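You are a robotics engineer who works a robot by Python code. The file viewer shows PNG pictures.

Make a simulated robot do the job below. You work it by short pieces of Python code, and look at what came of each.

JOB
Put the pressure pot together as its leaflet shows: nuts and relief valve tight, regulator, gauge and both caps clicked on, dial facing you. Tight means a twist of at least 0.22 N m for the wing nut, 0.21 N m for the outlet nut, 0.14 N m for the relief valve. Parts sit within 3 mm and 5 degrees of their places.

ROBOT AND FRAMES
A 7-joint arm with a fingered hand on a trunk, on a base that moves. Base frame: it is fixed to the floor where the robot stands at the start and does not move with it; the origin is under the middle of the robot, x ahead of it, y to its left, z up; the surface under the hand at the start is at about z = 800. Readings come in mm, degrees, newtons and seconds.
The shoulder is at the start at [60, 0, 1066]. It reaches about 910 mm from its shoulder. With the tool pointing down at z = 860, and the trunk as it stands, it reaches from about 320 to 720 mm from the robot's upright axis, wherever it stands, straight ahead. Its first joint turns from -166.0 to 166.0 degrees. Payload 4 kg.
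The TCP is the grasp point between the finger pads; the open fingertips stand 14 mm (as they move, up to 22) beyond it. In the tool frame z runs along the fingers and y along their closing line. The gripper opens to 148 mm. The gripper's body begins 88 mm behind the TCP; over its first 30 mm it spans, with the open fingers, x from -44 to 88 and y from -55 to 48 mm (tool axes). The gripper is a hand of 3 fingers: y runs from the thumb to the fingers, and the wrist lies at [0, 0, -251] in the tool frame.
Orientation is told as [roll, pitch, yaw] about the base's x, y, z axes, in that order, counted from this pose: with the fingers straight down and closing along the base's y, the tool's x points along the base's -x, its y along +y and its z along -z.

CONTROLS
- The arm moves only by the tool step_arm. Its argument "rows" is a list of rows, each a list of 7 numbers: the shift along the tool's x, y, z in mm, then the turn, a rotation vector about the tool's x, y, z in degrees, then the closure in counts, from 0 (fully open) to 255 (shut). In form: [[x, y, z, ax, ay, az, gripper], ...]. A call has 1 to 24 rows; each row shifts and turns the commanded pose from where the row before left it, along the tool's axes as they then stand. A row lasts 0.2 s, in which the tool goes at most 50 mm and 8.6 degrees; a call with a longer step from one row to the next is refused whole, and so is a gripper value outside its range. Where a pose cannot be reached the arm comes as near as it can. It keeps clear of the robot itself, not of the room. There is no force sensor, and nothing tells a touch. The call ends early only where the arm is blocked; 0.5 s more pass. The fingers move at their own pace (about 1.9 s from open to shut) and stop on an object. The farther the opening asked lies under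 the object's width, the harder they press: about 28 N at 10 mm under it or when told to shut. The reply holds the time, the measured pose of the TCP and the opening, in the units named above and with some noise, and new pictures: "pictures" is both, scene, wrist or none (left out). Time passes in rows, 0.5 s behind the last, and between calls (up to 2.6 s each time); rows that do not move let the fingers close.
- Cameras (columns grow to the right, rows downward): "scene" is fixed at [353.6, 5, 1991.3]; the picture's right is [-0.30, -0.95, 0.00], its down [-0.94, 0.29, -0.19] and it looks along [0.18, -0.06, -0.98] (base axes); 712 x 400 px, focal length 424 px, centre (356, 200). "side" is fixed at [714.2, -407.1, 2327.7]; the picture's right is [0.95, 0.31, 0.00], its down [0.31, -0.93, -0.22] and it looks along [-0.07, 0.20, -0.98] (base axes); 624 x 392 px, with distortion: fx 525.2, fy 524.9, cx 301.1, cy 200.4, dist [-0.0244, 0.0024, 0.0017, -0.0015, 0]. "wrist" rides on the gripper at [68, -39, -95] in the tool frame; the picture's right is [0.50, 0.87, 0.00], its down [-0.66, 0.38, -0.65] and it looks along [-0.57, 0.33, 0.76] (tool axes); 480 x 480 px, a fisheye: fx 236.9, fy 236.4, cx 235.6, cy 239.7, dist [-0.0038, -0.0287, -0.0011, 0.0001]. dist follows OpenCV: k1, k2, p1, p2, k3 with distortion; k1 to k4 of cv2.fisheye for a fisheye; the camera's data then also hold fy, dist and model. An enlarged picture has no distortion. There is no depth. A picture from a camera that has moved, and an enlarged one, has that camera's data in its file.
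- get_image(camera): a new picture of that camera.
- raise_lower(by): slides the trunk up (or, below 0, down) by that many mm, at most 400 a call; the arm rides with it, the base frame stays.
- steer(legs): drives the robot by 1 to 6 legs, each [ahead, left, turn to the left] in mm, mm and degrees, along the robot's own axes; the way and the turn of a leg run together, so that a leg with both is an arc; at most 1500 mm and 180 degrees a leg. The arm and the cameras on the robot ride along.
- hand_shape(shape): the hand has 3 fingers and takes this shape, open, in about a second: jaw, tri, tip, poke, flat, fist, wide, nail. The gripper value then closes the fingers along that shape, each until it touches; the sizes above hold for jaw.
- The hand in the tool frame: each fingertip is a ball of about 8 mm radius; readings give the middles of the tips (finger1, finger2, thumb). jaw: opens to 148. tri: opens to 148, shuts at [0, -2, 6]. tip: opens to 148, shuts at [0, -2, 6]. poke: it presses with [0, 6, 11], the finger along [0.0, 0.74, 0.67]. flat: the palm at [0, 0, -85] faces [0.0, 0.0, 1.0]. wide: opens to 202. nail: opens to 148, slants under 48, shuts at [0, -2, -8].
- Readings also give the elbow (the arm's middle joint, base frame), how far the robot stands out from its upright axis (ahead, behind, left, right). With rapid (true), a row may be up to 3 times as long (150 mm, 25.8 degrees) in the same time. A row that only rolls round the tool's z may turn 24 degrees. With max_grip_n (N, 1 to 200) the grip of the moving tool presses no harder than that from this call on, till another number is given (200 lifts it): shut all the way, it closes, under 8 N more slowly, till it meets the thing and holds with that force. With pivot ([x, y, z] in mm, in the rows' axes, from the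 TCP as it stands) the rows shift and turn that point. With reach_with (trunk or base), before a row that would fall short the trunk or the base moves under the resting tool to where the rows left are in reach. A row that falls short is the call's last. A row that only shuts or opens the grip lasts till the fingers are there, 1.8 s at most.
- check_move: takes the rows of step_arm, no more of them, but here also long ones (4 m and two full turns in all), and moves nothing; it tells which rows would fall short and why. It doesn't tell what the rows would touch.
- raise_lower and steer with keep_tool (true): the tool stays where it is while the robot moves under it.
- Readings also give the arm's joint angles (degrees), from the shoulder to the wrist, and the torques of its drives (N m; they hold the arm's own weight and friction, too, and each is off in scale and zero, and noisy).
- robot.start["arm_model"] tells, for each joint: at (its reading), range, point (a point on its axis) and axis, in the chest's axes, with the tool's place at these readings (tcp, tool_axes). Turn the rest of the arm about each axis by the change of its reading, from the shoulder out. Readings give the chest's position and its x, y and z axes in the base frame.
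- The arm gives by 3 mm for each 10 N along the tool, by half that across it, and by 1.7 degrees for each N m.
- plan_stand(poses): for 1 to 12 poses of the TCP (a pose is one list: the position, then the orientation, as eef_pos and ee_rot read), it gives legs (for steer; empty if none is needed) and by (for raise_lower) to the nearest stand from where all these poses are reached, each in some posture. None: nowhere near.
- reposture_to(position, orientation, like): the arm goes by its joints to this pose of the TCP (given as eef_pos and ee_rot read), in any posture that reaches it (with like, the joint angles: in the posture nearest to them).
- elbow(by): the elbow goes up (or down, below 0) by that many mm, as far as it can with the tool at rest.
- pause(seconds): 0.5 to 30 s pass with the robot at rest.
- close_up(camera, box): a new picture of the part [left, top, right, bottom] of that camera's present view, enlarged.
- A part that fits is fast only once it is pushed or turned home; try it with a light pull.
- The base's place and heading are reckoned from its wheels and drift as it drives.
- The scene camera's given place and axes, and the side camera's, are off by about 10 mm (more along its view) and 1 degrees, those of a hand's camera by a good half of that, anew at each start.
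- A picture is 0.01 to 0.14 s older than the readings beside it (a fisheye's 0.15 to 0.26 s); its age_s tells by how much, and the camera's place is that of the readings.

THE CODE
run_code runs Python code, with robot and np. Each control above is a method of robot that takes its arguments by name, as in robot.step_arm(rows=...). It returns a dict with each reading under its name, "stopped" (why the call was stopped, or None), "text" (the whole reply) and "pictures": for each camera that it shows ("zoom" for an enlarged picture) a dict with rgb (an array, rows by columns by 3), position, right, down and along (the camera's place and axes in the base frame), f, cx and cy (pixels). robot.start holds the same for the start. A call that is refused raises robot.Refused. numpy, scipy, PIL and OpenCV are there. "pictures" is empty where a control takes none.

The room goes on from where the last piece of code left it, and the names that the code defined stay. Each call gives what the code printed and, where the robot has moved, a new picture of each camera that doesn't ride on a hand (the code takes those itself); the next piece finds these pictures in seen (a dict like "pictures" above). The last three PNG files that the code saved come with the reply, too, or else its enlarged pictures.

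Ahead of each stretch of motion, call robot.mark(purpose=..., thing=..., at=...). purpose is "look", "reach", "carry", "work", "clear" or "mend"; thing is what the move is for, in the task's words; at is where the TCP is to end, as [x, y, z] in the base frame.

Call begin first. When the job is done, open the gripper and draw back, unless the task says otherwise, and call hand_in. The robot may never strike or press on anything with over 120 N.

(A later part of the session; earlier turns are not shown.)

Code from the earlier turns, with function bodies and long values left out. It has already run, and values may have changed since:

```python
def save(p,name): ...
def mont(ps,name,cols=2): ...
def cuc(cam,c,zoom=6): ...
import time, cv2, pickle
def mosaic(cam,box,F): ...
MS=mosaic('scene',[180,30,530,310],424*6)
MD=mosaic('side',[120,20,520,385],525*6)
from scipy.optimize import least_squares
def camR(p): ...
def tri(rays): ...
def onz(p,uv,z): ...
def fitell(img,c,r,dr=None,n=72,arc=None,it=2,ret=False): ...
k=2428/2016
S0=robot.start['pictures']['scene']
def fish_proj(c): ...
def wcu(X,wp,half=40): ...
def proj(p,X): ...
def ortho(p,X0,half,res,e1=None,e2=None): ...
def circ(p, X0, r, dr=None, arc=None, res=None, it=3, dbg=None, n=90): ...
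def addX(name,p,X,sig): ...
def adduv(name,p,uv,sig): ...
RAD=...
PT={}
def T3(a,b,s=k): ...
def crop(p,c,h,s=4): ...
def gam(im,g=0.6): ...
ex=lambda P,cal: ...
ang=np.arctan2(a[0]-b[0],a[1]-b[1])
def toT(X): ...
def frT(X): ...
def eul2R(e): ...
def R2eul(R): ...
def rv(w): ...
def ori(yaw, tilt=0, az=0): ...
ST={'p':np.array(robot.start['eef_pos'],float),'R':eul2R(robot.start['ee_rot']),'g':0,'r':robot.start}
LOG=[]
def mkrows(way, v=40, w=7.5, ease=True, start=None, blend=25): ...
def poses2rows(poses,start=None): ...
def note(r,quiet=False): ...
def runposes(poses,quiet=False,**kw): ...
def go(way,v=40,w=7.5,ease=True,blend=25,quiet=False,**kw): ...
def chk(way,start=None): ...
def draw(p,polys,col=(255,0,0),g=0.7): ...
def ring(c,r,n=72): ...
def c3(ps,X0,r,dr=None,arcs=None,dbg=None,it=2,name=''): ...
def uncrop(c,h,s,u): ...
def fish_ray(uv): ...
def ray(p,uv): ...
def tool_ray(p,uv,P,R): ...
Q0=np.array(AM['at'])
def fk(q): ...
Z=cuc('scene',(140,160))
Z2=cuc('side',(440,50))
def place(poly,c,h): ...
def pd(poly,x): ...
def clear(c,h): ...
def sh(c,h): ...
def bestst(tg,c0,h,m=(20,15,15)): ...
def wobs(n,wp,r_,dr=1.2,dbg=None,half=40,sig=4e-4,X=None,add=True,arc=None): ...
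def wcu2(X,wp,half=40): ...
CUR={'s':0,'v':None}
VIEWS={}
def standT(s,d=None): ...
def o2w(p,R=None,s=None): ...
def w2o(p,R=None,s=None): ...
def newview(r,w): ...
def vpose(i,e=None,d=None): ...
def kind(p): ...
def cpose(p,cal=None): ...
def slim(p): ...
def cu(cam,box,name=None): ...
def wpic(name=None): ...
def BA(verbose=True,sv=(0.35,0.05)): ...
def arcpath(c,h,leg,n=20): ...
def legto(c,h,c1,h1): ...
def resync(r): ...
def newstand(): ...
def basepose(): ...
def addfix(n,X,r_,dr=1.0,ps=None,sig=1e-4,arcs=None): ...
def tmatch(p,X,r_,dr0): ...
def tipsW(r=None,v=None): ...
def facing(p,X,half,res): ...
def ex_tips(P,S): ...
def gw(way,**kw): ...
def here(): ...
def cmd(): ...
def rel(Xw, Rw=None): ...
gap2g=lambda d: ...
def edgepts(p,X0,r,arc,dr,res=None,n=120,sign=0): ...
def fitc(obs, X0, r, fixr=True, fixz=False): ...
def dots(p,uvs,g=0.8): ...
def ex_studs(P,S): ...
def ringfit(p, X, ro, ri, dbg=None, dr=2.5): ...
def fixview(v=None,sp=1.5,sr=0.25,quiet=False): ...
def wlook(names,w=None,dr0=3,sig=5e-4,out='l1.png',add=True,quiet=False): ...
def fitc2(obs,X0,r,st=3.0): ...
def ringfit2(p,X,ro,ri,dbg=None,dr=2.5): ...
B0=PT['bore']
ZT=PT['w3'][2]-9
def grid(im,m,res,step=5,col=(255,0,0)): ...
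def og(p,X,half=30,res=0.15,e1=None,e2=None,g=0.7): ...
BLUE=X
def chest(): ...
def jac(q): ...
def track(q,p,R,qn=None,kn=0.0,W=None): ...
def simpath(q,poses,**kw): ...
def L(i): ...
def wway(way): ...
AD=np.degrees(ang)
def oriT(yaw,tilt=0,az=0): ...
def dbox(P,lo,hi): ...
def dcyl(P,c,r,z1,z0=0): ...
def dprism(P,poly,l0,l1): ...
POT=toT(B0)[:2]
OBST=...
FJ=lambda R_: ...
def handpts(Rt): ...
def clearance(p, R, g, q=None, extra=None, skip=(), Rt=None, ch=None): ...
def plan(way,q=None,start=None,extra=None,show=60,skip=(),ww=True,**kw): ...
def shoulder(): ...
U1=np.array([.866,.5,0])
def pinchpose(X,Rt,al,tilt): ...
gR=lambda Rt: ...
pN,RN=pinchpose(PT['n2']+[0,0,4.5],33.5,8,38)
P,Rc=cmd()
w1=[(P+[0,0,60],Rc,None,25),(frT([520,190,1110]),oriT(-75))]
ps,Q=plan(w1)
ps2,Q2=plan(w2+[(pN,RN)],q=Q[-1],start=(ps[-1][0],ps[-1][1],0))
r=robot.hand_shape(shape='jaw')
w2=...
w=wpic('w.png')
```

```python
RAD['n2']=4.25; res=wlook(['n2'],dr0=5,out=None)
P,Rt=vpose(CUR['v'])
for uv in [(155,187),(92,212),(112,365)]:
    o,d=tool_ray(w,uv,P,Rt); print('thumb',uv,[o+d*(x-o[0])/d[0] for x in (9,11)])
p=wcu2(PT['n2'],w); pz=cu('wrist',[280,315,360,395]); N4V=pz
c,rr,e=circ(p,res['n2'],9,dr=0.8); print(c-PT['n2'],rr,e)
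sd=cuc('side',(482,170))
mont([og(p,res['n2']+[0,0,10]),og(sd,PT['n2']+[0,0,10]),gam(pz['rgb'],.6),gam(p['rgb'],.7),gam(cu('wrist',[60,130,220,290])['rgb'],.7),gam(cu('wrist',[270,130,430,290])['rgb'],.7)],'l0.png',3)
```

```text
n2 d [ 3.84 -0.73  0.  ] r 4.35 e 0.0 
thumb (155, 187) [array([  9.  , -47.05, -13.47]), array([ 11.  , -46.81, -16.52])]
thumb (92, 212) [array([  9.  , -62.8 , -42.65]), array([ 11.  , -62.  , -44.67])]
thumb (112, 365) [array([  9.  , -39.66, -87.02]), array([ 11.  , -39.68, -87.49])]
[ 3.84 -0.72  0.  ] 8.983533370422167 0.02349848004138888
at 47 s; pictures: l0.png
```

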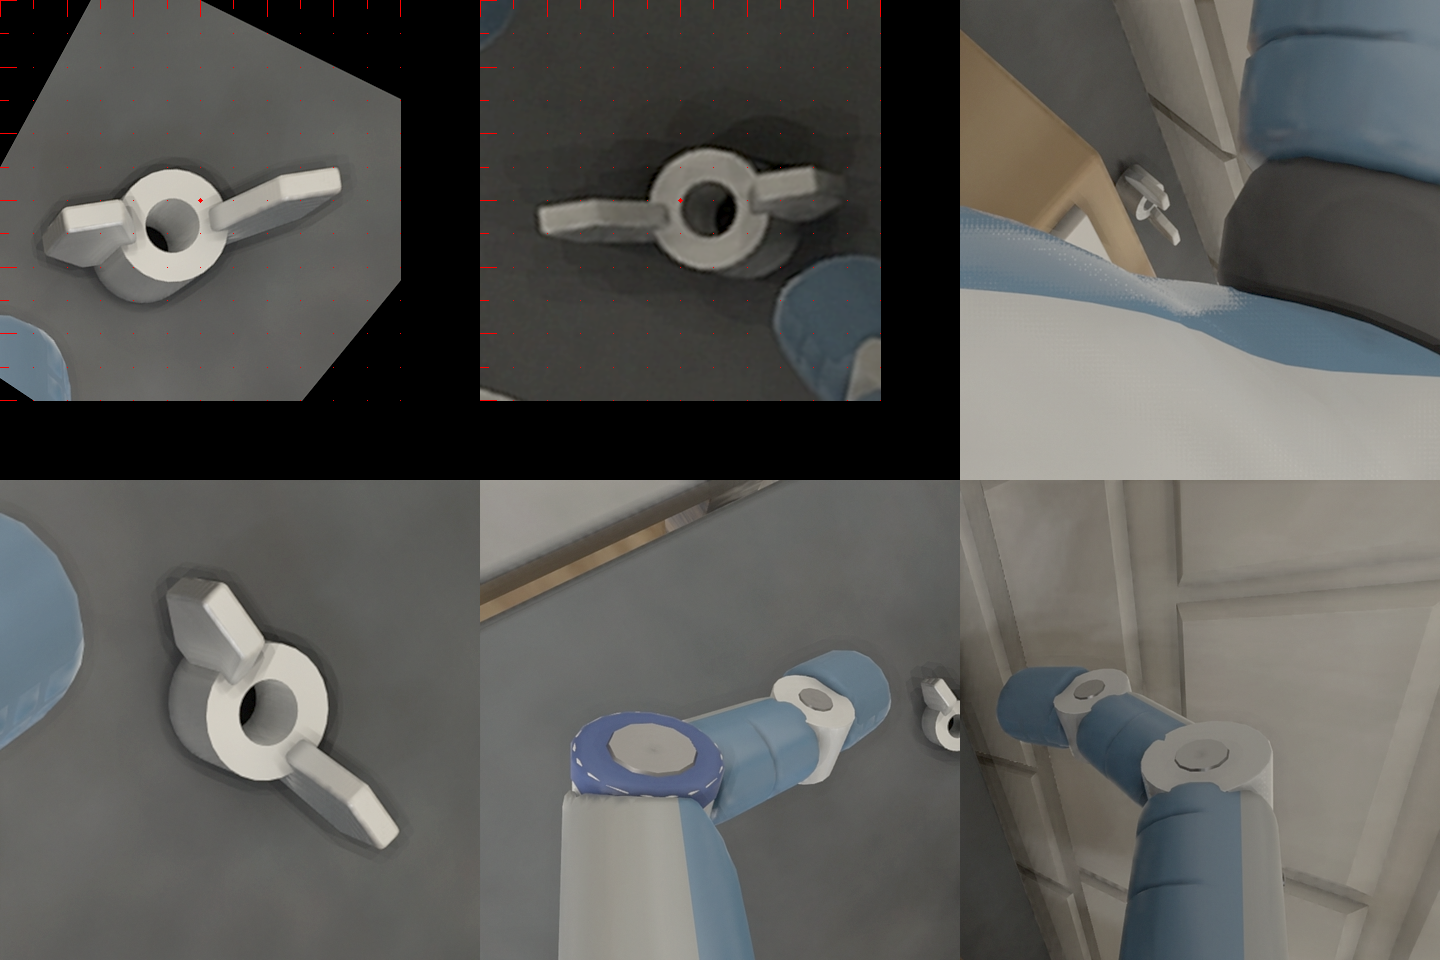

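```python
FJ=lambda R_:[(39,-88),(np.interp(R_,[8,40,82],[50,62,63]),np.interp(R_,[8,40,82],[-41,-44,-47])),(np.interp(R_,[8,40,82],[22,47,75]),np.interp(R_,[8,40,82],[-12,-15,-16.5])),(R_,6)]
pN,RN=pinchpose(res['n2']+[0,0,4.5],33.5,8,38); tg=rel(pN); print(tg-ST['p'])
go([(tg+[0,0,12]+frT([-4,0,0]),None),(tg,None,None,8)],v=15)
w=wpic('w.png'); res=wlook(['n2'],dr0=5,out=None,add=False); p=wcu2(PT['n2'],w); c,rr,e=circ(p,res['n2'],9,dr=0.8); print(rr,e)
P,Rt=vpose(CUR['v']); print('nut in tool',Rt.T@(c+[0,0,4.5]-P),'want',-U1*33.5/2+[0,0,6],[toT(t-c) for t in tipsW()])
```

```text
[ 25.02  -9.23 -33.37]
t 48.0 pos [1103.4, 164.9, 829.0] rot [21.1, 32.3, -153.2] err [0.3  1.58 1.43] [ 0.22  0.02 -0.01] gap 63.3 q [17.7, 90.1, -50.2, 35.1, 66.6, 31.3, 43.7] tau [0.52, -18.52, -4.28, -4.76, 0.31, -0.83, -0.02] chest [258.9, 198.2, 1151.0]  
n2 d [2.75 0.31 0.  ] r 4.33 e 0.02 
8.913800762837624 0.017990949177854234
nut in tool [-15.2  -10.03   4.98] want [-14.51  -8.38   6.  ] [array([46.04,  4.79, 37.88]), array([  4.85, -34.96,   3.04]), array([-6.32, 33.27,  2.57])]
at 48 s; pictures: scene, side, w.png
```

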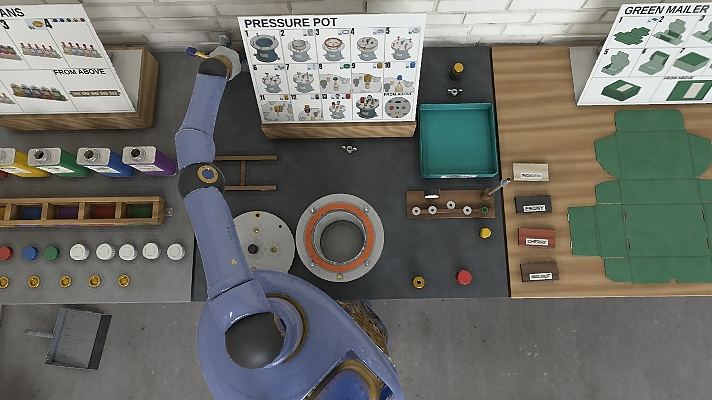

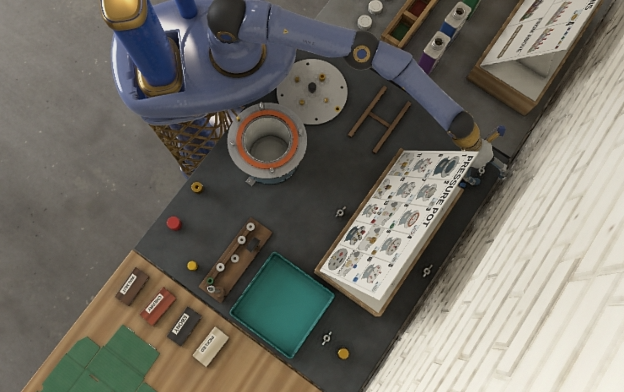

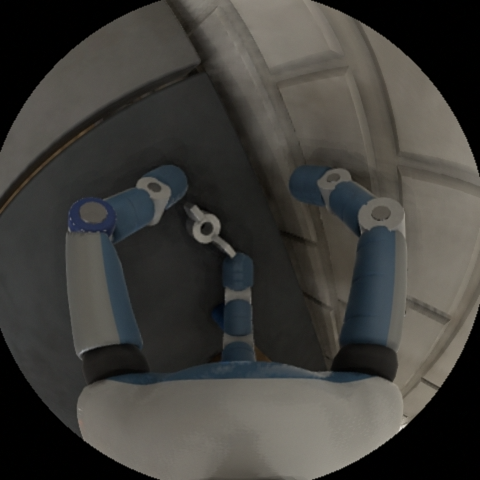

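```python
d=ST['R']@np.array([-1.1,-1.2,-0.3]); go([(ST['p']+d,None,gR(36))],v=3,quiet=True)
go([(None,None,gR(30.5))],ease=False,max_grip_n=8); print(ST['r']['fingertips'])
w=wpic('w.png'); p=wcu2(PT['n2'],w); save(p,'l0.png')
```

```text
t 50.2 pos [1101.8, 164.6, 827.7] rot [21.1, 32.4, -153.1] err [0.01 0.57 0.85] [ 0.26 -0.07  0.09] gap 41.2 q [17.5, 89.8, -49.8, 35.9, 66.9, 30.9, 42.9] tau [0.3, -18.67, -4.3, -4.92, 0.18, -0.73, 0.0] chest [258.9, 198.2, 1151.0]  
[[23.3, 14.4, 4.5], [-23.4, 13.1, 5.0], [0.1, -27.9, 6.4]]
at 50 s; pictures: scene, side, w.png, l0.png
```

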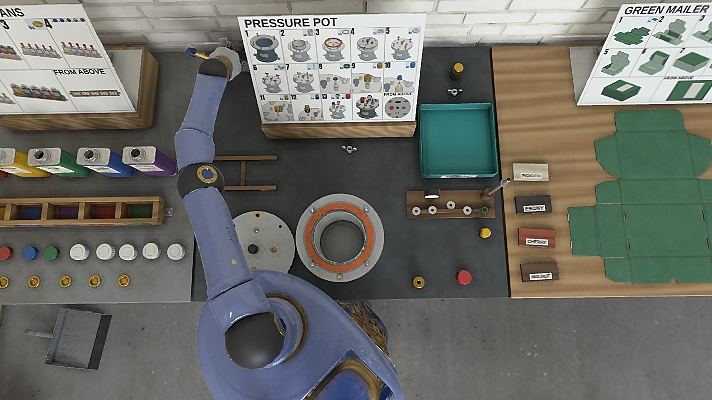

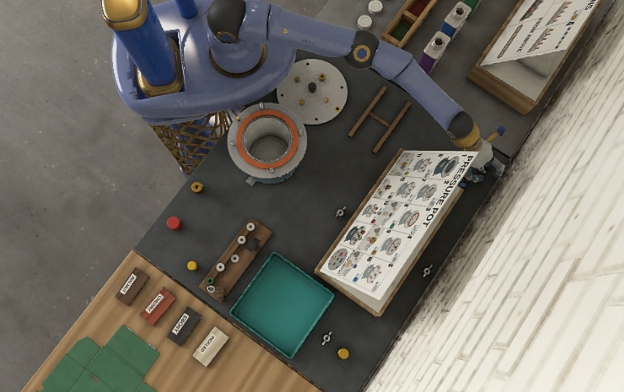

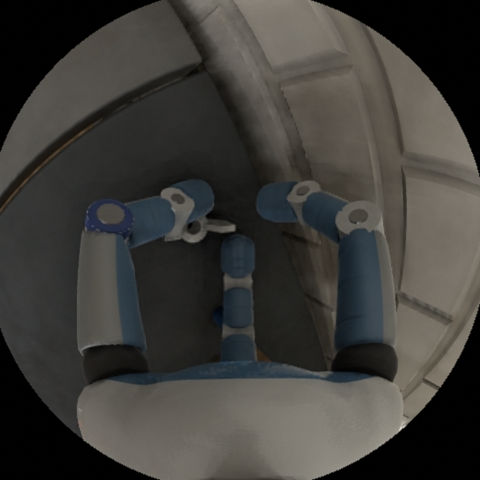

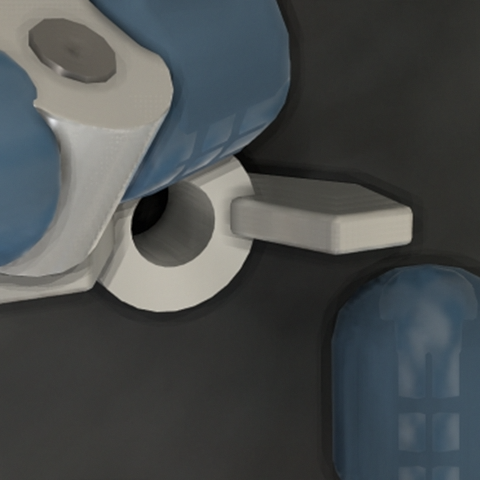

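```python
def nutfit(p,X0,dbg=None,arc=None,dr0=6):
    X=tmatch(p,X0,4.3,dr0); c,rr,e=circ(p,X,4.3,dr=0.6,arc=arc,dbg=dbg); c2,r2,e2=circ(p,c,9,dr=0.8,dbg=dbg)
    o,_=cpose(p); print('hole',c,round(rr,2),round(e,2),'hub',c2-c,round(r2,3),round(e2,2),'depth corr',round(float(np.linalg.norm(c2-o)*(9/r2-1)),2))
    return c2,o+(c2-o)*9/r2
dbg=[]; c,c_s=nutfit(p,onz(p,(172,218),PT['n2'][2]),dbg)
P,Rt=vpose(CUR['v']); print(toT(c),[toT(t-c) for t in tipsW()])
mont([og(p,c+[0,0,10])]+dbg,'l0.png',3)
print(toT(onz(p,(411,222),c[2]+10)-c),toT(onz(p,(338,232),c[2]+10)-c))
```

```text
hole [1088.16  182.15  809.39] 4.36 0.02 hub [ 0.01 -0.    0.  ] 8.973 0.04 depth corr 0.41
[987.25 492.58 809.39] [array([41.94, -3.28, 31.62]), array([ 13.31, -29.68,   5.81]), array([ 7.4 , 17.22,  4.84])]
[ 18.25 -10.64  10.  ] [11.09 -6.42 10.  ]
at 50 s; pictures: l0.png
```

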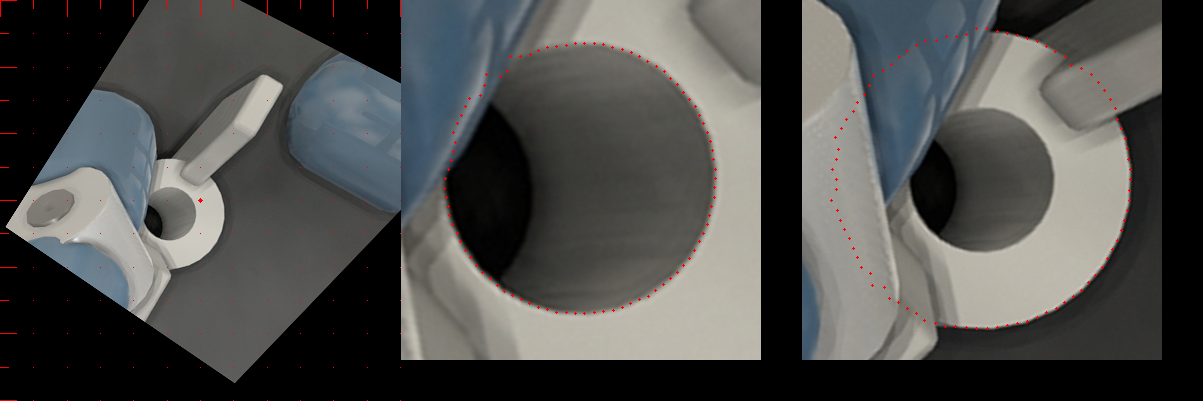

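```python
def relR(Rw):
    P,R=vpose(CUR['v']); V=VIEWS[CUR['v']]; return V['cmd'][1]@R.T@Rw
robot.mark(purpose='mend',thing='wing nut',at=[float(x) for x in w2o(c)])
pN,RN=pinchpose(c+[0,0,-1.8],19.6,5,38); tg=rel(pN); print(tg-ST['p'])
go([(tg+[0,0,3],relR(RN),gR(27)),(tg,None,gR(25),4)],v=8); print(ST['r']['fingertips'])
w=wpic('w.png'); p=wcu2(c,w); dbg=[]; c2,c_s=nutfit(p,c,dbg); print([toT(t-c_s) for t in tipsW()])
mont([gam(p['rgb'],.7)]+dbg,'l0.png',3)
```

```text
[-11.25   9.98  -9.34]
t 51.5 pos [1091.6, 175.2, 818.1] rot [21.4, 32.0, -156.1] err [1.06 1.19 0.6 ] [0.12 0.11 0.03] gap 32.7 q [13.3, 88.9, -49.9, 42.1, 67.1, 28.0, 45.4] tau [0.88, -17.88, -5.2, -4.49, -0.02, -0.61, 0.01] chest [258.9, 198.2, 1150.9]  
[[13.5, 8.1, 2.6], [-15.2, 9.1, 2.2], [0.2, -19.6, 3.8]]
hole [1090.05  183.27  809.39] 4.37 0.0 hub [ 0.   -0.01  0.  ] 8.984 0.03 depth corr 0.24
[array([17.29,  0.72, 16.51]), array([ -0.8 , -16.16,   1.93]), array([-3.42, 16.29, -0.05])]
at 52 s; pictures: scene, side, w.png, l0.png
```

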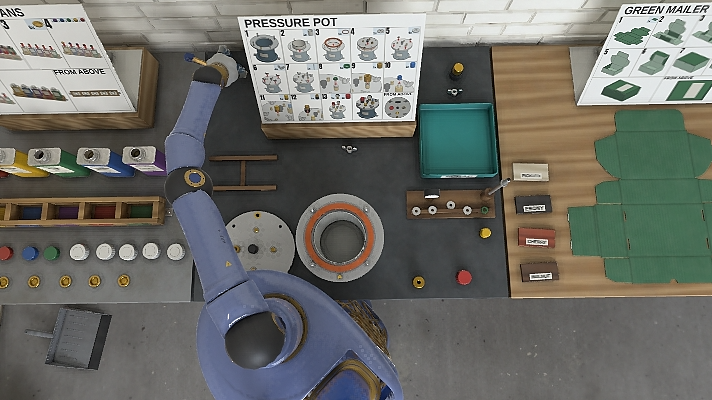

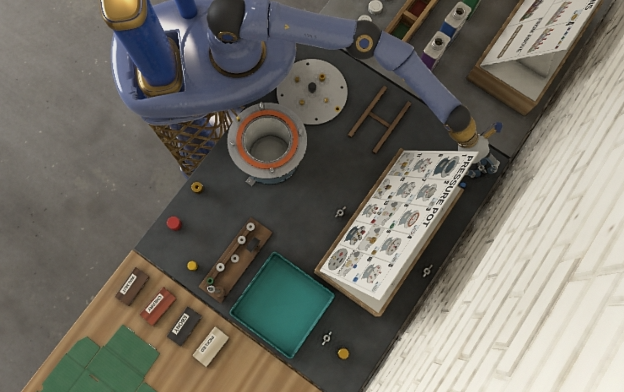

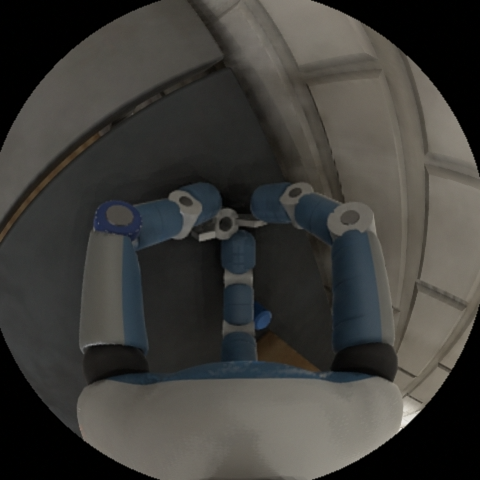

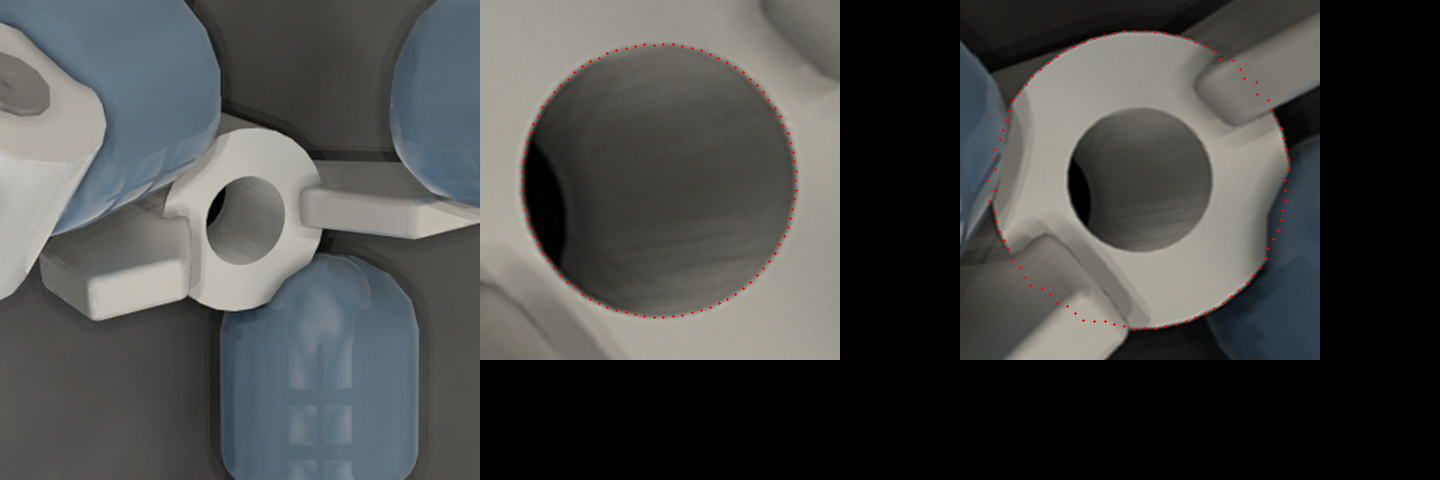

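```python
go([(ST['p']+[0,0,-3.5],None,None)],v=4); print(ST['r']['fingertips'])
go([(None,None,gR(22))],ease=False); print(ST['r']['fingertips'])
w=wpic(); p1=wcu2(c,w); c2,c_s=nutfit(p1,c2); P,Rt=vpose(CUR['v']); print([toT(t-c_s) for t in tipsW()])
mont([gam(p1['rgb'],.7),w['rgb']],'l0.png',2)
```

```text
t 52.6 pos [1090.3, 174.6, 821.2] rot [21.6, 32.2, -156.1] err [-0.24  0.59  7.2 ] [ 0.05 -0.14 -0.08] gap 33.0 q [13.4, 88.9, -50.0, 41.9, 66.9, 28.0, 45.5] tau [-1.75, -12.46, -1.39, -3.29, 0.29, 1.09, 0.0] chest [259.1, 196.7, 1150.5]  
[[20.7, 12.4, 6.4], [-20.4, 13.7, 6.4], [0.5, -22.4, 5.6]]
t 53.5 pos [1090.8, 177.6, 817.7] rot [21.5, 32.2, -156.0] err [0.26 3.59 3.7 ] [ 0.13 -0.11  0.07] gap 26.8 q [13.4, 89.3, -50.0, 41.5, 66.9, 28.0, 45.8] tau [1.32, -15.59, -4.17, -2.09, -0.18, -0.35, -0.07] chest [259.0, 197.6, 1150.8]  
[[12.1, 7.4, 3.0], [-13.8, 10.0, 3.9], [0.0, -15.8, 2.9]]
hole [1089.92  183.94  809.39] 4.39 0.03 hub [ 0.04 -0.01  0.  ] 9.048 0.08 depth corr -0.7
[array([15.36,  1.51, 14.11]), array([  0.66, -15.06,   0.4 ]), array([-3.24, 13.96,  0.54])]
at 54 s; pictures: scene, side, l0.png
```

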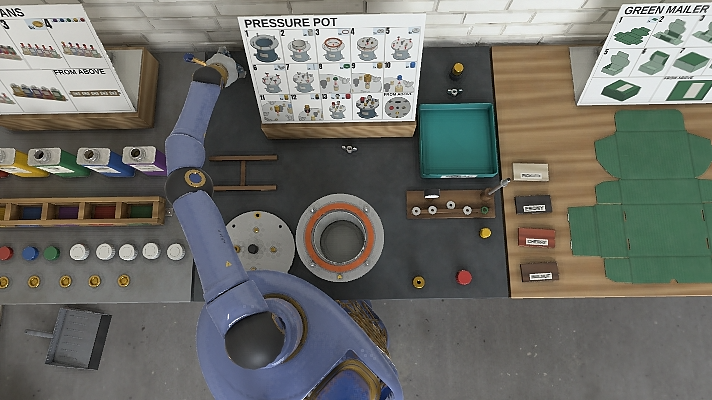

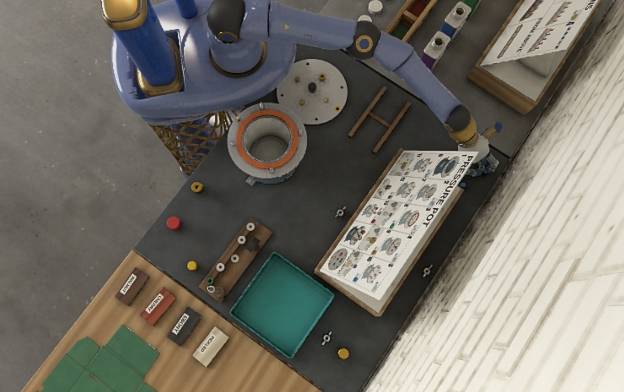

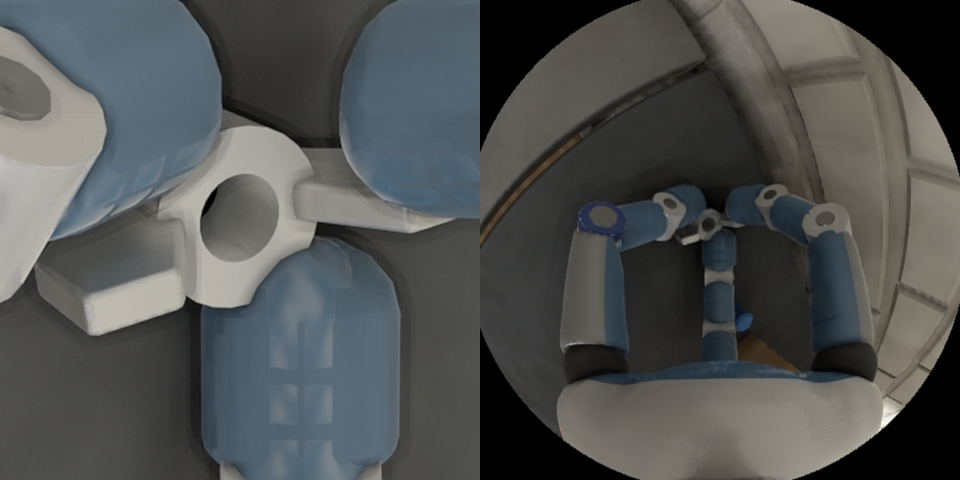

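```python
robot.mark(purpose='carry',thing='wing nut',at=[float(x) for x in w2o(frT([660,300,815]))])
go([(ST['p']+[0,0,8],None,None,4),(ST['p']+[0,0,18]+frT([-8,0,0]),None,None,8)],v=6); print(ST['r']['fingertips'])
w=wpic(); p1=cu('wrist',[190,185,270,265]); P,Rt=vpose(CUR['v'])
mont([gam(p1['rgb'],.7),w['rgb']],'l0.png',2)
```

```text
t 55.0 pos [1083.3, 177.8, 833.0] rot [21.5, 32.1, -156.0] err [0.41 1.45 1.  ] [ 0.09 -0.01  0.07] gap 27.2 q [10.9, 85.4, -49.5, 48.6, 70.3, 27.5, 40.3] tau [0.06, -18.31, -5.17, -4.35, 0.25, -0.76, -0.01] chest [260.3, 197.8, 1149.4]  
[[19.7, 11.8, 6.0], [-19.6, 11.1, 6.4], [0.3, -22.0, 6.9]]
at 55 s; pictures: scene, side, l0.png
```

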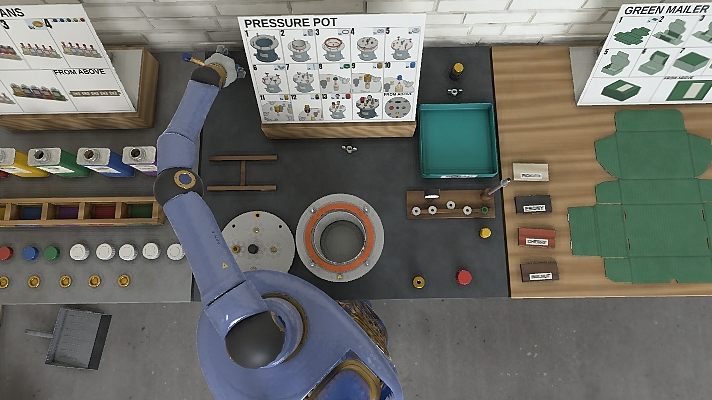

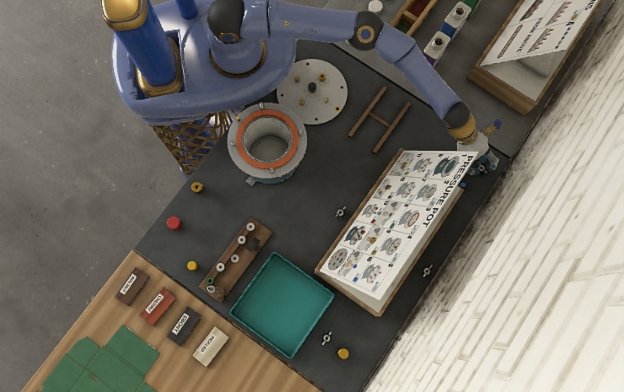

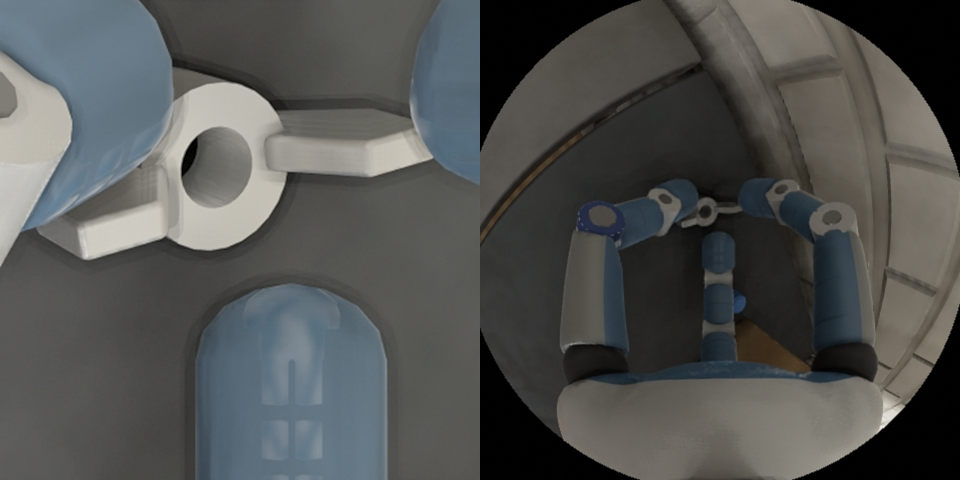

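```python
for l in LOG[-5:]: print(l['chest axes'][2],l['eef_pos'],l['elbow'])
dbg=[]; c,c_s=nutfit(p1,onz(p1,(218,168),PT['n2'][2]),dbg); print(toT(c_s),[toT(t-c_s) for t in tipsW()],toT(onz(p1,(432,140),c[2]+10)-c))
pN,RN=pinchpose(c_s+[0,0,-1.5],19.6,5,38); tg=rel(pN); print(tg-ST['p'])
robot.mark(purpose='mend',thing='wing nut',at=[float(x) for x in tg])
go([(tg+[0,0,9],None,gR(25)),(tg+[0,0,2],None,gR(25),4)],v=8); print(ST['r']['fingertips'])
w=wpic(); p1=cu('wrist',[190,185,270,265]); c,c_s=nutfit(p1,c); print(toT(c_s),[toT(t-c_s) for t in tipsW()])
mont([gam(p1['rgb'],.7),w['rgb']],'l0.png',2)
```

```text
[0.0001, 0.0, 1.0] [1101.8, 164.6, 827.7] [649.7, 257.3, 1127.8]
[0.0002, 0.0, 1.0] [1091.6, 175.2, 818.1] [649.7, 284.7, 1135.2]
[-0.001, -0.0001, 1.0] [1090.3, 174.6, 821.2] [645.1, 281.7, 1134.8]
[-0.0003, 0.0002, 1.0] [1090.8, 177.6, 817.7] [646.8, 283.1, 1133.2]
[0.0002, 0.0, 1.0] [1083.3, 177.8, 833.0] [644.4, 298.2, 1151.0]
hole [1089.7   181.41  809.39] 4.4 0.0 hub [ 0.01 -0.01  0.  ] 9.057 0.03 depth corr -0.94
[988.66 492.74 810.19] [array([16.45,  2.66, 32.22]), array([ -8.64, -18.71,  10.8 ]), array([-11.15,  19.83,  10.7 ])] [19.29 -9.01 10.  ]
[  8.65  -3.48 -13.55]
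t 56.9 pos [1092.1, 174.1, 821.4] rot [21.3, 32.2, -156.0] err [0.56 1.23 0.95] [ 0.28 -0.04  0.18] gap 33.5 q [13.0, 88.8, -51.3, 42.4, 68.7, 28.7, 44.7] tau [0.46, -16.26, -4.31, -4.16, 0.06, -0.26, 0.0] chest [260.0, 197.8, 1149.5]  
[[20.7, 12.5, 6.7], [-21.2, 11.8, 6.3], [0.4, -23.6, 5.2]]
hole [1091.08  181.19  809.39] 4.37 0.02 hub [0. 0. 0.] 8.985 0.01 depth corr 0.22
[990.37 492.41 809.21] [array([25.65,  2.1 , 21.78]), array([ -1.57, -20.74,  -0.44]), array([-5.13, 20.56,  1.05])]
at 57 s; pictures: scene, side, l0.png
```

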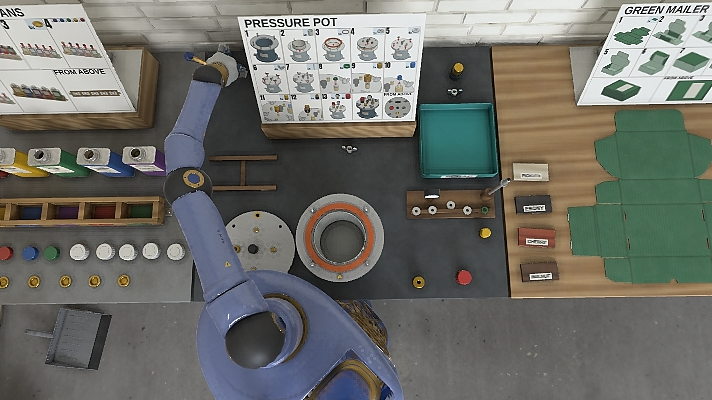

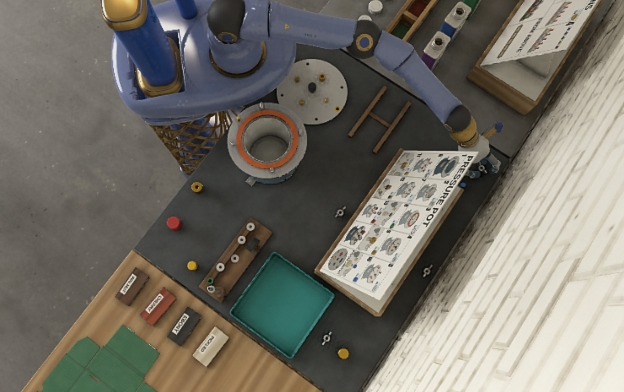

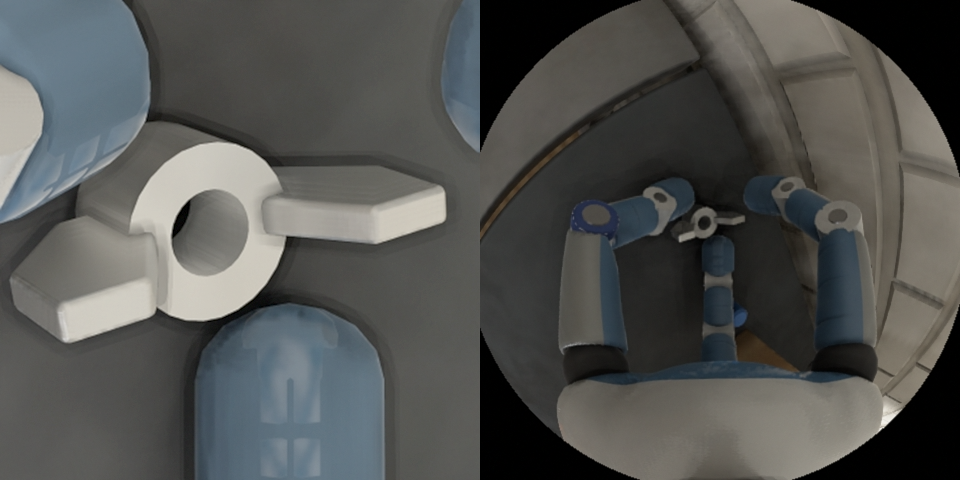

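```python
go([(ST['p']+frT([0.8,0,-0.5]),None,None)],v=3,quiet=True)
go([(None,None,255)],ease=False,max_grip_n=8); print(ST['r']['fingertips'])
w=wpic(); p0=cu('wrist',[190,185,270,265])
robot.mark(purpose='carry',thing='wing nut',at=[float(x) for x in w2o(frT([660,300,815]))])
go([(ST['p']+[0,0,6]+frT([-4,0,0]),None,None,4),(ST['p']+[0,0,12]+frT([-15,0,0]),None,None,8)],v=6); print(ST['r']['fingertips'])
w=wpic(); p1=cu('wrist',[190,185,270,265]); P,Rt=vpose(CUR['v'])
mont([gam(p0['rgb'],.7),gam(p1['rgb'],.7),w['rgb']],'l0.png',3)
```

```text
t 58.8 pos [1093.7, 175.2, 820.4] rot [21.5, 32.0, -155.9] err [1.39 2.56 0.45] [0.05 0.08 0.17] gap 15.9 q [13.2, 89.2, -51.7, 41.6, 68.4, 29.0, 45.4] tau [0.38, -18.6, -5.08, -4.16, 0.15, -0.71, 0.02] chest [260.2, 197.8, 1149.4]  
[[9.7, 4.7, 3.5], [-12.9, 8.6, 5.6], [0.3, -16.5, 6.3]]
t 60.3 pos [1078.5, 179.4, 832.3] rot [21.5, 32.1, -156.0] err [0.54 2.37 0.35] [ 0.09 -0.01  0.07] gap 14.8 q [10.3, 84.1, -47.8, 51.3, 70.7, 26.1, 38.1] tau [0.32, -17.94, -5.96, -5.14, 0.11, -0.65, 0.03] chest [260.3, 197.8, 1149.4]  
[[7.5, 4.3, 3.9], [-12.9, 8.6, 5.6], [-0.1, -15.3, 4.9]]
at 60 s; pictures: scene, side, l0.png
```

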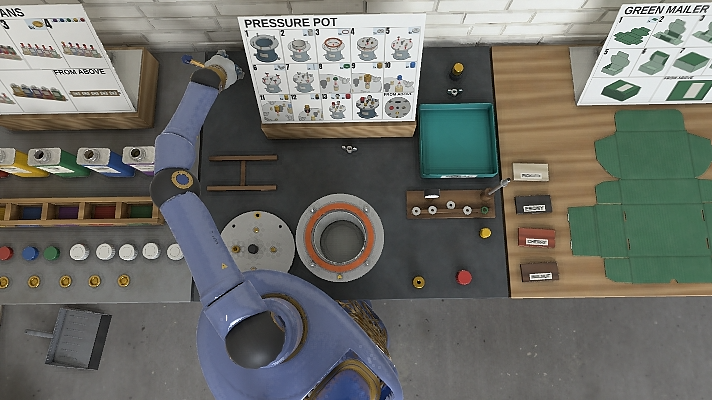

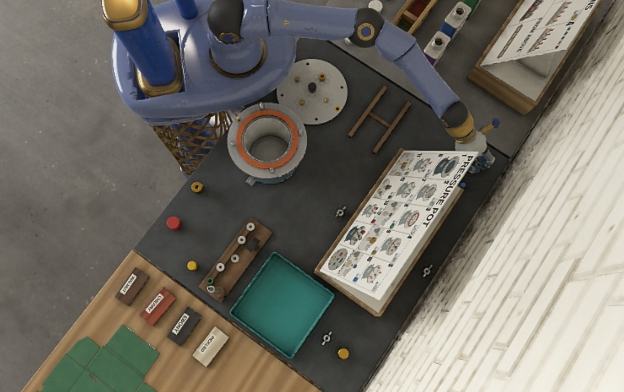

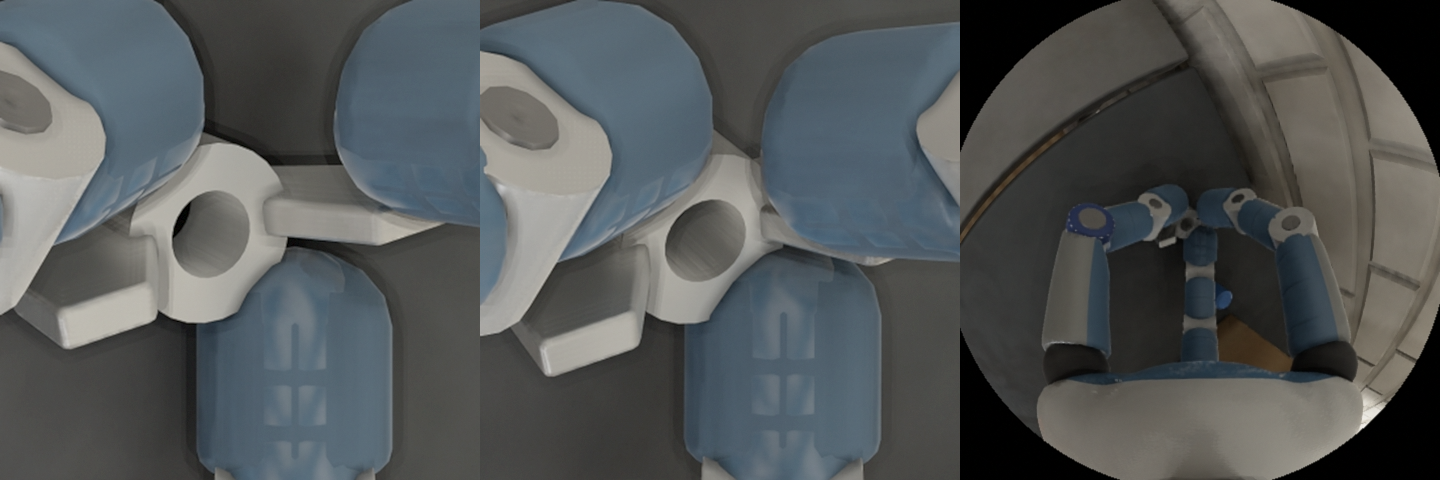

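```python
c0,c0s=nutfit(p0,c); z0=c0s[2]
uv0=[(68,349),(60,313),(156,316),(152,288)]; uv1=[(70,377),(62,341),(160,338),(157,312)]
M=np.array([onz(p0,u,z0+10)-c0s for u in uv0]); print(toT(M))
X1=onz(p1,(225,240),z0+12); eh=edgepts(p1,X1,4.35,[0,360],0.9)
o1,_=cpose(p1); Dh=np.array([ray(p1,u)[1] for u in eh])
def res(q):
    R=rv(q[3:]); n=R[:,2]; Y=o1+Dh*(((q[:3]-o1)@n)/(Dh@n))[:,None]
    return np.concatenate([(np.linalg.norm(Y-q[:3],axis=1)-4.37)/0.1,(proj(p1,M@R.T+q[:3])-np.array(uv1)).ravel()/2])
s=least_squares(res,list(X1)+[0,0,0],loss='soft_l1'); print(s.x,np.abs(s.fun).mean(),toT(rv(s.x[3:])[:,2]))
P,Rt=vpose(CUR['v']); NH=(Rt.T@(s.x[:3]-P),Rt.T@rv(s.x[3:])[:,2]); print(NH,[toT(t-s.x[:3]) for t in tipsW()])
```

```text
hole [1092.46  182.7   809.39] 4.37 0.02 hub [ 0.02 -0.    0.  ] 8.979 0.04 depth corr 0.32
[[-19.53   6.28  10.  ]
 [-18.25   9.46  10.  ]
 [-11.5    3.05  10.  ]
 [-10.38   5.49  10.  ]]
[1077.49  185.79  822.45    3.4    -9.81    2.05] 0.1666464726791071 [-0.14 -0.11  0.98]
(array([-7.3 , -3.32,  6.27]), array([ 0.37,  0.33, -0.87])) [array([11.53,  1.85, 12.1 ]), array([  1.6 , -13.03,   1.25]), array([-1.86, 13.87,  1.19])]
at 60 s; pictures: none, as the robot has not moved
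```

```python
RS2=oriT(-35-150,30,-35); print(toT(RS2@NH[1]))
S2=frT([662,292,811.5]); pS=S2-RS2@NH[0]
P,Rc=cmd()
way=[(P+frT([-50,0,25]),Rc),(frT([760,460,880]),oriT(-160,34,-10)),(frT([690,370,870]),oriT(-178,31,-28)),(pS+[0,0,25],RS2),(pS+[0,0,4],RS2,None,10)]
OBST['stand']=lambda P:dbox(P,[600,340,700],[708,545,810]); OBST['lid']=lambda P:np.minimum(dcyl(P,np.array([429,400]),110,826),dcyl(P,np.array([429,400]),13,846))
plan(way,v=30); print(gw(way,check=True))
gw(way,v=30); w=wpic(); p1=cu('wrist',[190,185,270,265]); mont([gam(p1['rgb'],.7),w['rgb']],'l0.png',2); print(ST['r']['fingertips'])
```

```text
[-0.07 -0.07  0.99]
rows 18 q end [ -9.  64. -50. 129. 134.  22.  -7.] qmin [-13.  51. -51.  58.  72.   6.  -7.] qmax [  9.  80. -30. 130. 134.  23.  32.] {'table': (12.2, 'f2tip', 17), 'box': (27.2, 'f1link', 10), 'tent': (35.9, 'f1link', 10), 'stand': (18.1, 'thlink', 17)}
every row is in reach
fingertips at the last pose, as now bent (base frame): [[726.0, 71.0, 827.0], [707.0, 72.0, 817.0], [728.0, 90.0, 818.0]]
t 64.3 pos [721.3, 78.0, 825.9] rot [16.1, 25.5, 161.5] err [ 1.94 -0.11  0.98] [0.05 0.15 0.11] gap 15.8 q [-10.6, 65.0, -51.3, 128.7, 130.7, 23.3, -3.0] tau [-0.12, -11.68, -6.8, -0.6, 0.33, -0.22, -0.03] chest [260.1, 197.1, 1150.3]  
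[[10.6, 4.9, 5.4], [-12.9, 8.6, 5.6], [-0.3, -16.7, 4.9]]
at 64 s; pictures: scene, side, l0.png
```

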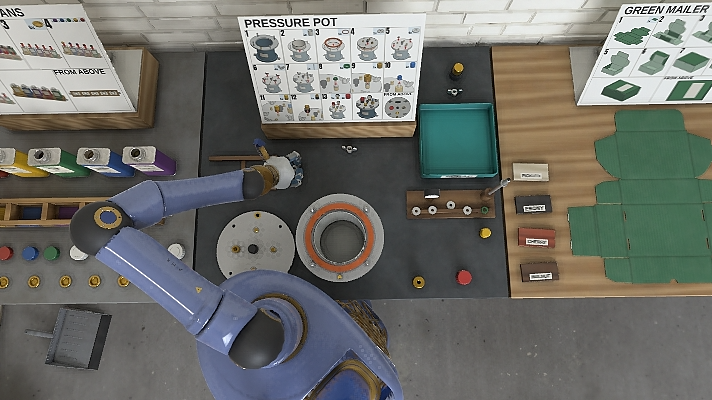

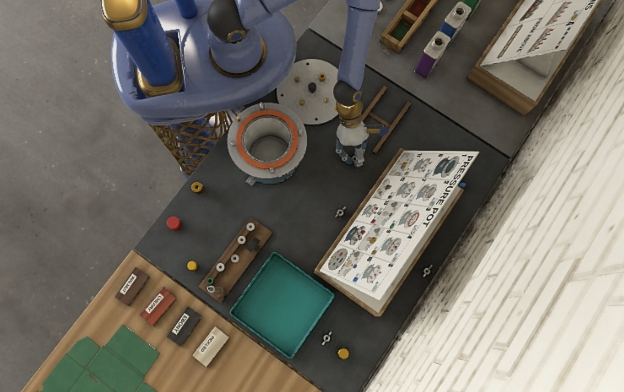

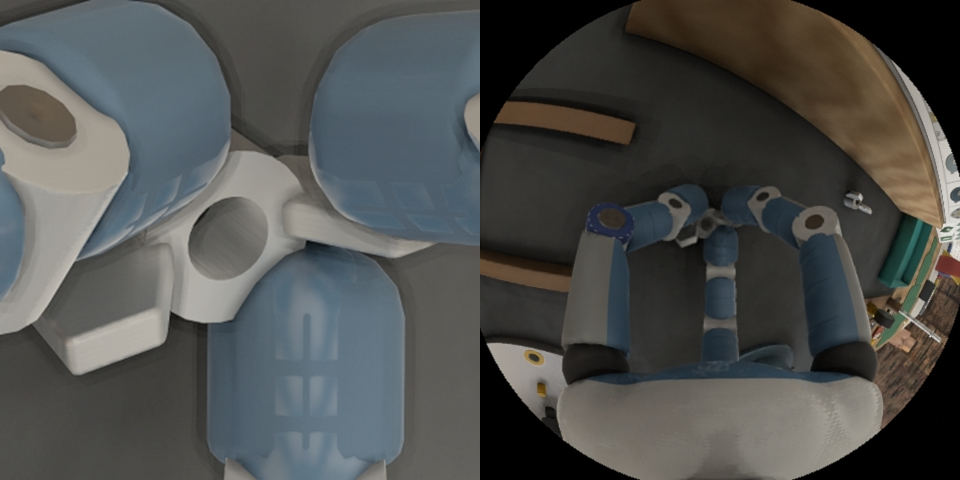

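```python
go([(ST['p']+[0,0,-5.5],None)],v=4)
robot.mark(purpose='clear',thing='wing nut',at=[float(x) for x in ST['p']+[0,0,40]])
go([(ST['p']+[0,0,1.5],None,gR(24),1),(ST['p']+[0,0,8],None,gR(28),5),(ST['p']+[0,0,40],None,gR(28),20)],v=10); print(ST['r']['fingertips'],ST['r']['elbow'])
w=wpic(); p1=wcu2(S2,w); mont([gam(p1['rgb'],.7),w['rgb']],'l0.png',2)
```

```text
t 65.3 pos [720.2, 80.4, 819.4] rot [16.1, 25.5, 161.5] err [ 0.84  2.29 -0.02] [0.05 0.15 0.11] gap 15.8 q [-10.6, 66.2, -51.0, 128.3, 131.7, 23.8, -3.0] tau [0.07, -11.4, -6.55, -0.44, 0.33, -0.23, -0.01] chest [260.1, 197.0, 1150.3]  
t 67.0 pos [719.8, 78.8, 861.5] rot [16.1, 25.5, 161.5] err [0.44 0.69 2.08] [0.05 0.15 0.11] gap 42.3 q [-10.4, 57.2, -52.6, 130.6, 124.0, 19.3, -1.9] tau [0.43, -10.59, -5.69, -1.83, 0.26, -0.41, 0.03] chest [260.1, 197.1, 1150.3]  
[[24.4, 14.0, 6.0], [-24.0, 13.6, 6.0], [-0.9, -28.1, 4.6]] [562.3, 382.6, 1314.8]
at 67 s; pictures: scene, side, l0.png
```

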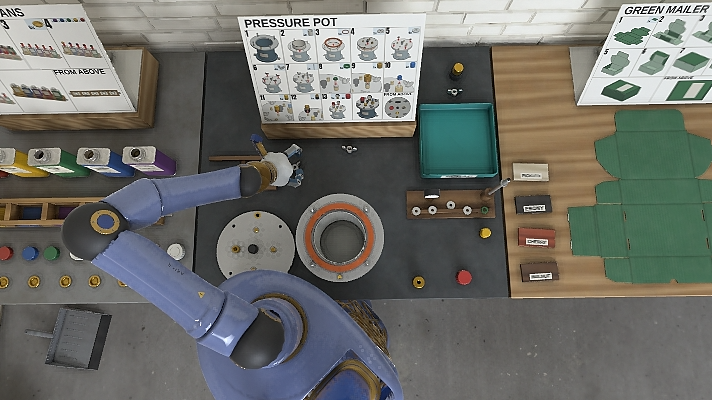

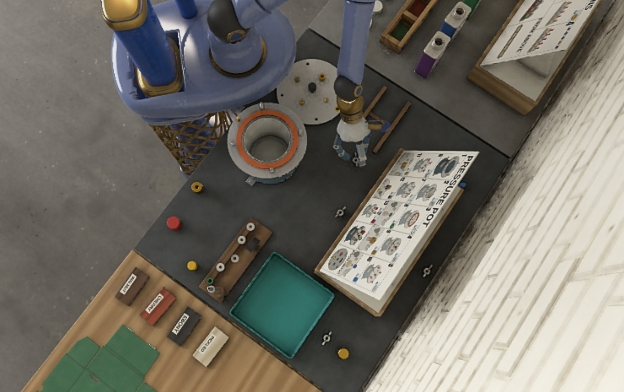

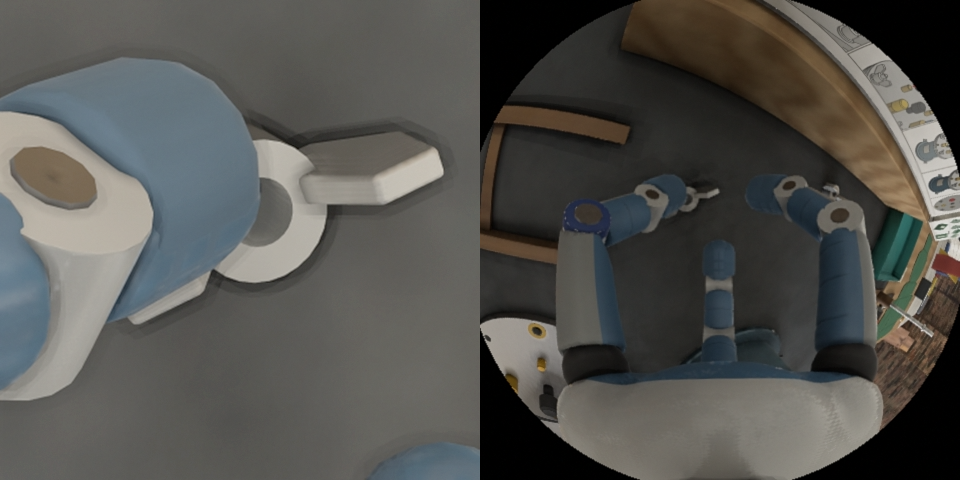

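```python
BL=np.array([BLUE[0],BLUE[1],ZT]); SH=shoulder()
out=[]
for al in range(-60,11,5):
    for tl in range(20,52,2):
        for dy in (-20,-10,0,10,20):
            R=oriT(al-150+dy,tl,al); p=BL+frT([3,0,12])-R@(-U1*18.8/2+[0,0,6]); d=np.linalg.norm(p-251*R[:,2]-SH)
            if d>654: continue
            c_=clearance(p,R,0,Rt=25); out.append((min(c_['box'][0],c_['tent'][0]),al,tl,dy,round(d),c_['box'],c_['tent']))
out.sort(key=lambda t:-t[0])
for t in out[:6]: print(t)
print()
for tlmax in (32,36,40):
    for t in [t for t in out if t[2]<=tlmax and t[3]==0][:2]+[t for t in out if t[2]<=tlmax and abs(t[3])==10][:1]: print(t)
```

```text
(13.2, -35, 50, -10, 641, (13.2, 'f1link'), (20.1, 'f1link'))
(13.1, -30, 50, -10, 628, (13.1, 'f2link'), (20.2, 'f1link'))
(12.9, -30, 48, -10, 631, (12.9, 'f1link'), (19.4, 'f1link'))
(12.5, -35, 48, 0, 644, (12.5, 'f2link'), (29.7, 'f1link'))
(12.5, -35, 50, 0, 642, (12.5, 'f2link'), (30.2, 'f1link'))
(12.4, -35, 42, 0, 651, (12.4, 'f2link'), (28.7, 'f1link'))

(-0.1, -25, 32, 0, 653, (-0.1, 'f2link'), (13.8, 'palm'))
(-5.1, -20, 32, 0, 646, (-5.1, 'f2link'), (10.0, 'palm'))
(6.4, -25, 32, -10, 651, (6.4, 'f2link'), (12.1, 'palm'))
(6.1, -30, 36, 0, 651, (6.1, 'f2link'), (21.1, 'palm'))
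(0.7, -25, 36, 0, 643, (0.7, 'f2link'), (16.8, 'palm'))
(10.1, -30, 36, -10, 650, (10.1, 'f1link'), (19.7, 'palm'))
(12.3, -35, 40, 0, 654, (12.3, 'f2link'), (28.6, 'f1link'))
(7.0, -30, 40, 0, 644, (7.0, 'f2link'), (24.5, 'palm'))
(10.1, -30, 36, -10, 650, (10.1, 'f1link'), (19.7, 'palm'))
at 67 s; pictures: none, as the robot has not moved
```

```python
RB=oriT(-33-153,40,-33); pB=BL+frT([3,0,12])-RB@(-U1*18.8/2+[0,0,6])
robot.mark(purpose='reach',thing='blue cap',at=[float(x) for x in w2o(pB)])
way=[(frT([680,430,905]),oriT(-185,32,-30),gR(26)),(frT([850,490,890]),oriT(-186,38,-30),gR(25)),(pB+frT([-18,16,24]),RB,gR(25))]
plan(way+[(pB,RB)],v=35); print(gw(way+[(pB,RB)],check=True))
gw(way,v=35); w=wpic(); p1=wcu2(BL+[0,0,10],w); print(ST['r']['fingertips'],ST['r']['elbow'])
mont([draw(p1,[ring(BL+[0,0,18],6.5),ring(BL,8.3)]),w['rgb']],'l0.png',2)
```

```text
rows 16 q end [ 27.  84.  -2.  37. 135. -41. -35.] qmin [-13.  40. -51.  37. 119. -41. -35.] qmax [ 27.  84.  -2. 131. 135.  17.   6.] {'table': (1.3, 'f2tip', 15), 'wall': (50.8, 'cam', 15), 'box': (12.2, 'f2link', 15), 'tent': (25.9, 'f1link', 15), 'cans': (56.2, 'palm', 8), 'stand': (35.3, 'thtip', 0)}
every row is in reach
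fingertips at the last pose, as now bent (base frame): [[1066.0, 84.0, 834.0], [1029.0, 95.0, 807.0], [1066.0, 125.0, 809.0]]
t 70.5 pos [1038.3, 123.4, 843.5] rot [21.0, 34.9, 163.6] err [-0.02  0.29 -0.69] [-0.1   0.07  0.18] gap 34.1 q [24.2, 77.3, -4.0, 47.4, 133.4, -39.4, -30.5] tau [-0.12, -18.68, -1.35, -7.14, -0.62, 0.08, 0.0] chest [260.2, 196.9, 1150.5]  
[[21.0, 12.0, 6.0], [-21.3, 12.1, 6.3], [-0.4, -25.0, 5.5]] [649.5, 243.1, 1191.1]
at 70 s; pictures: scene, side, l0.png
```

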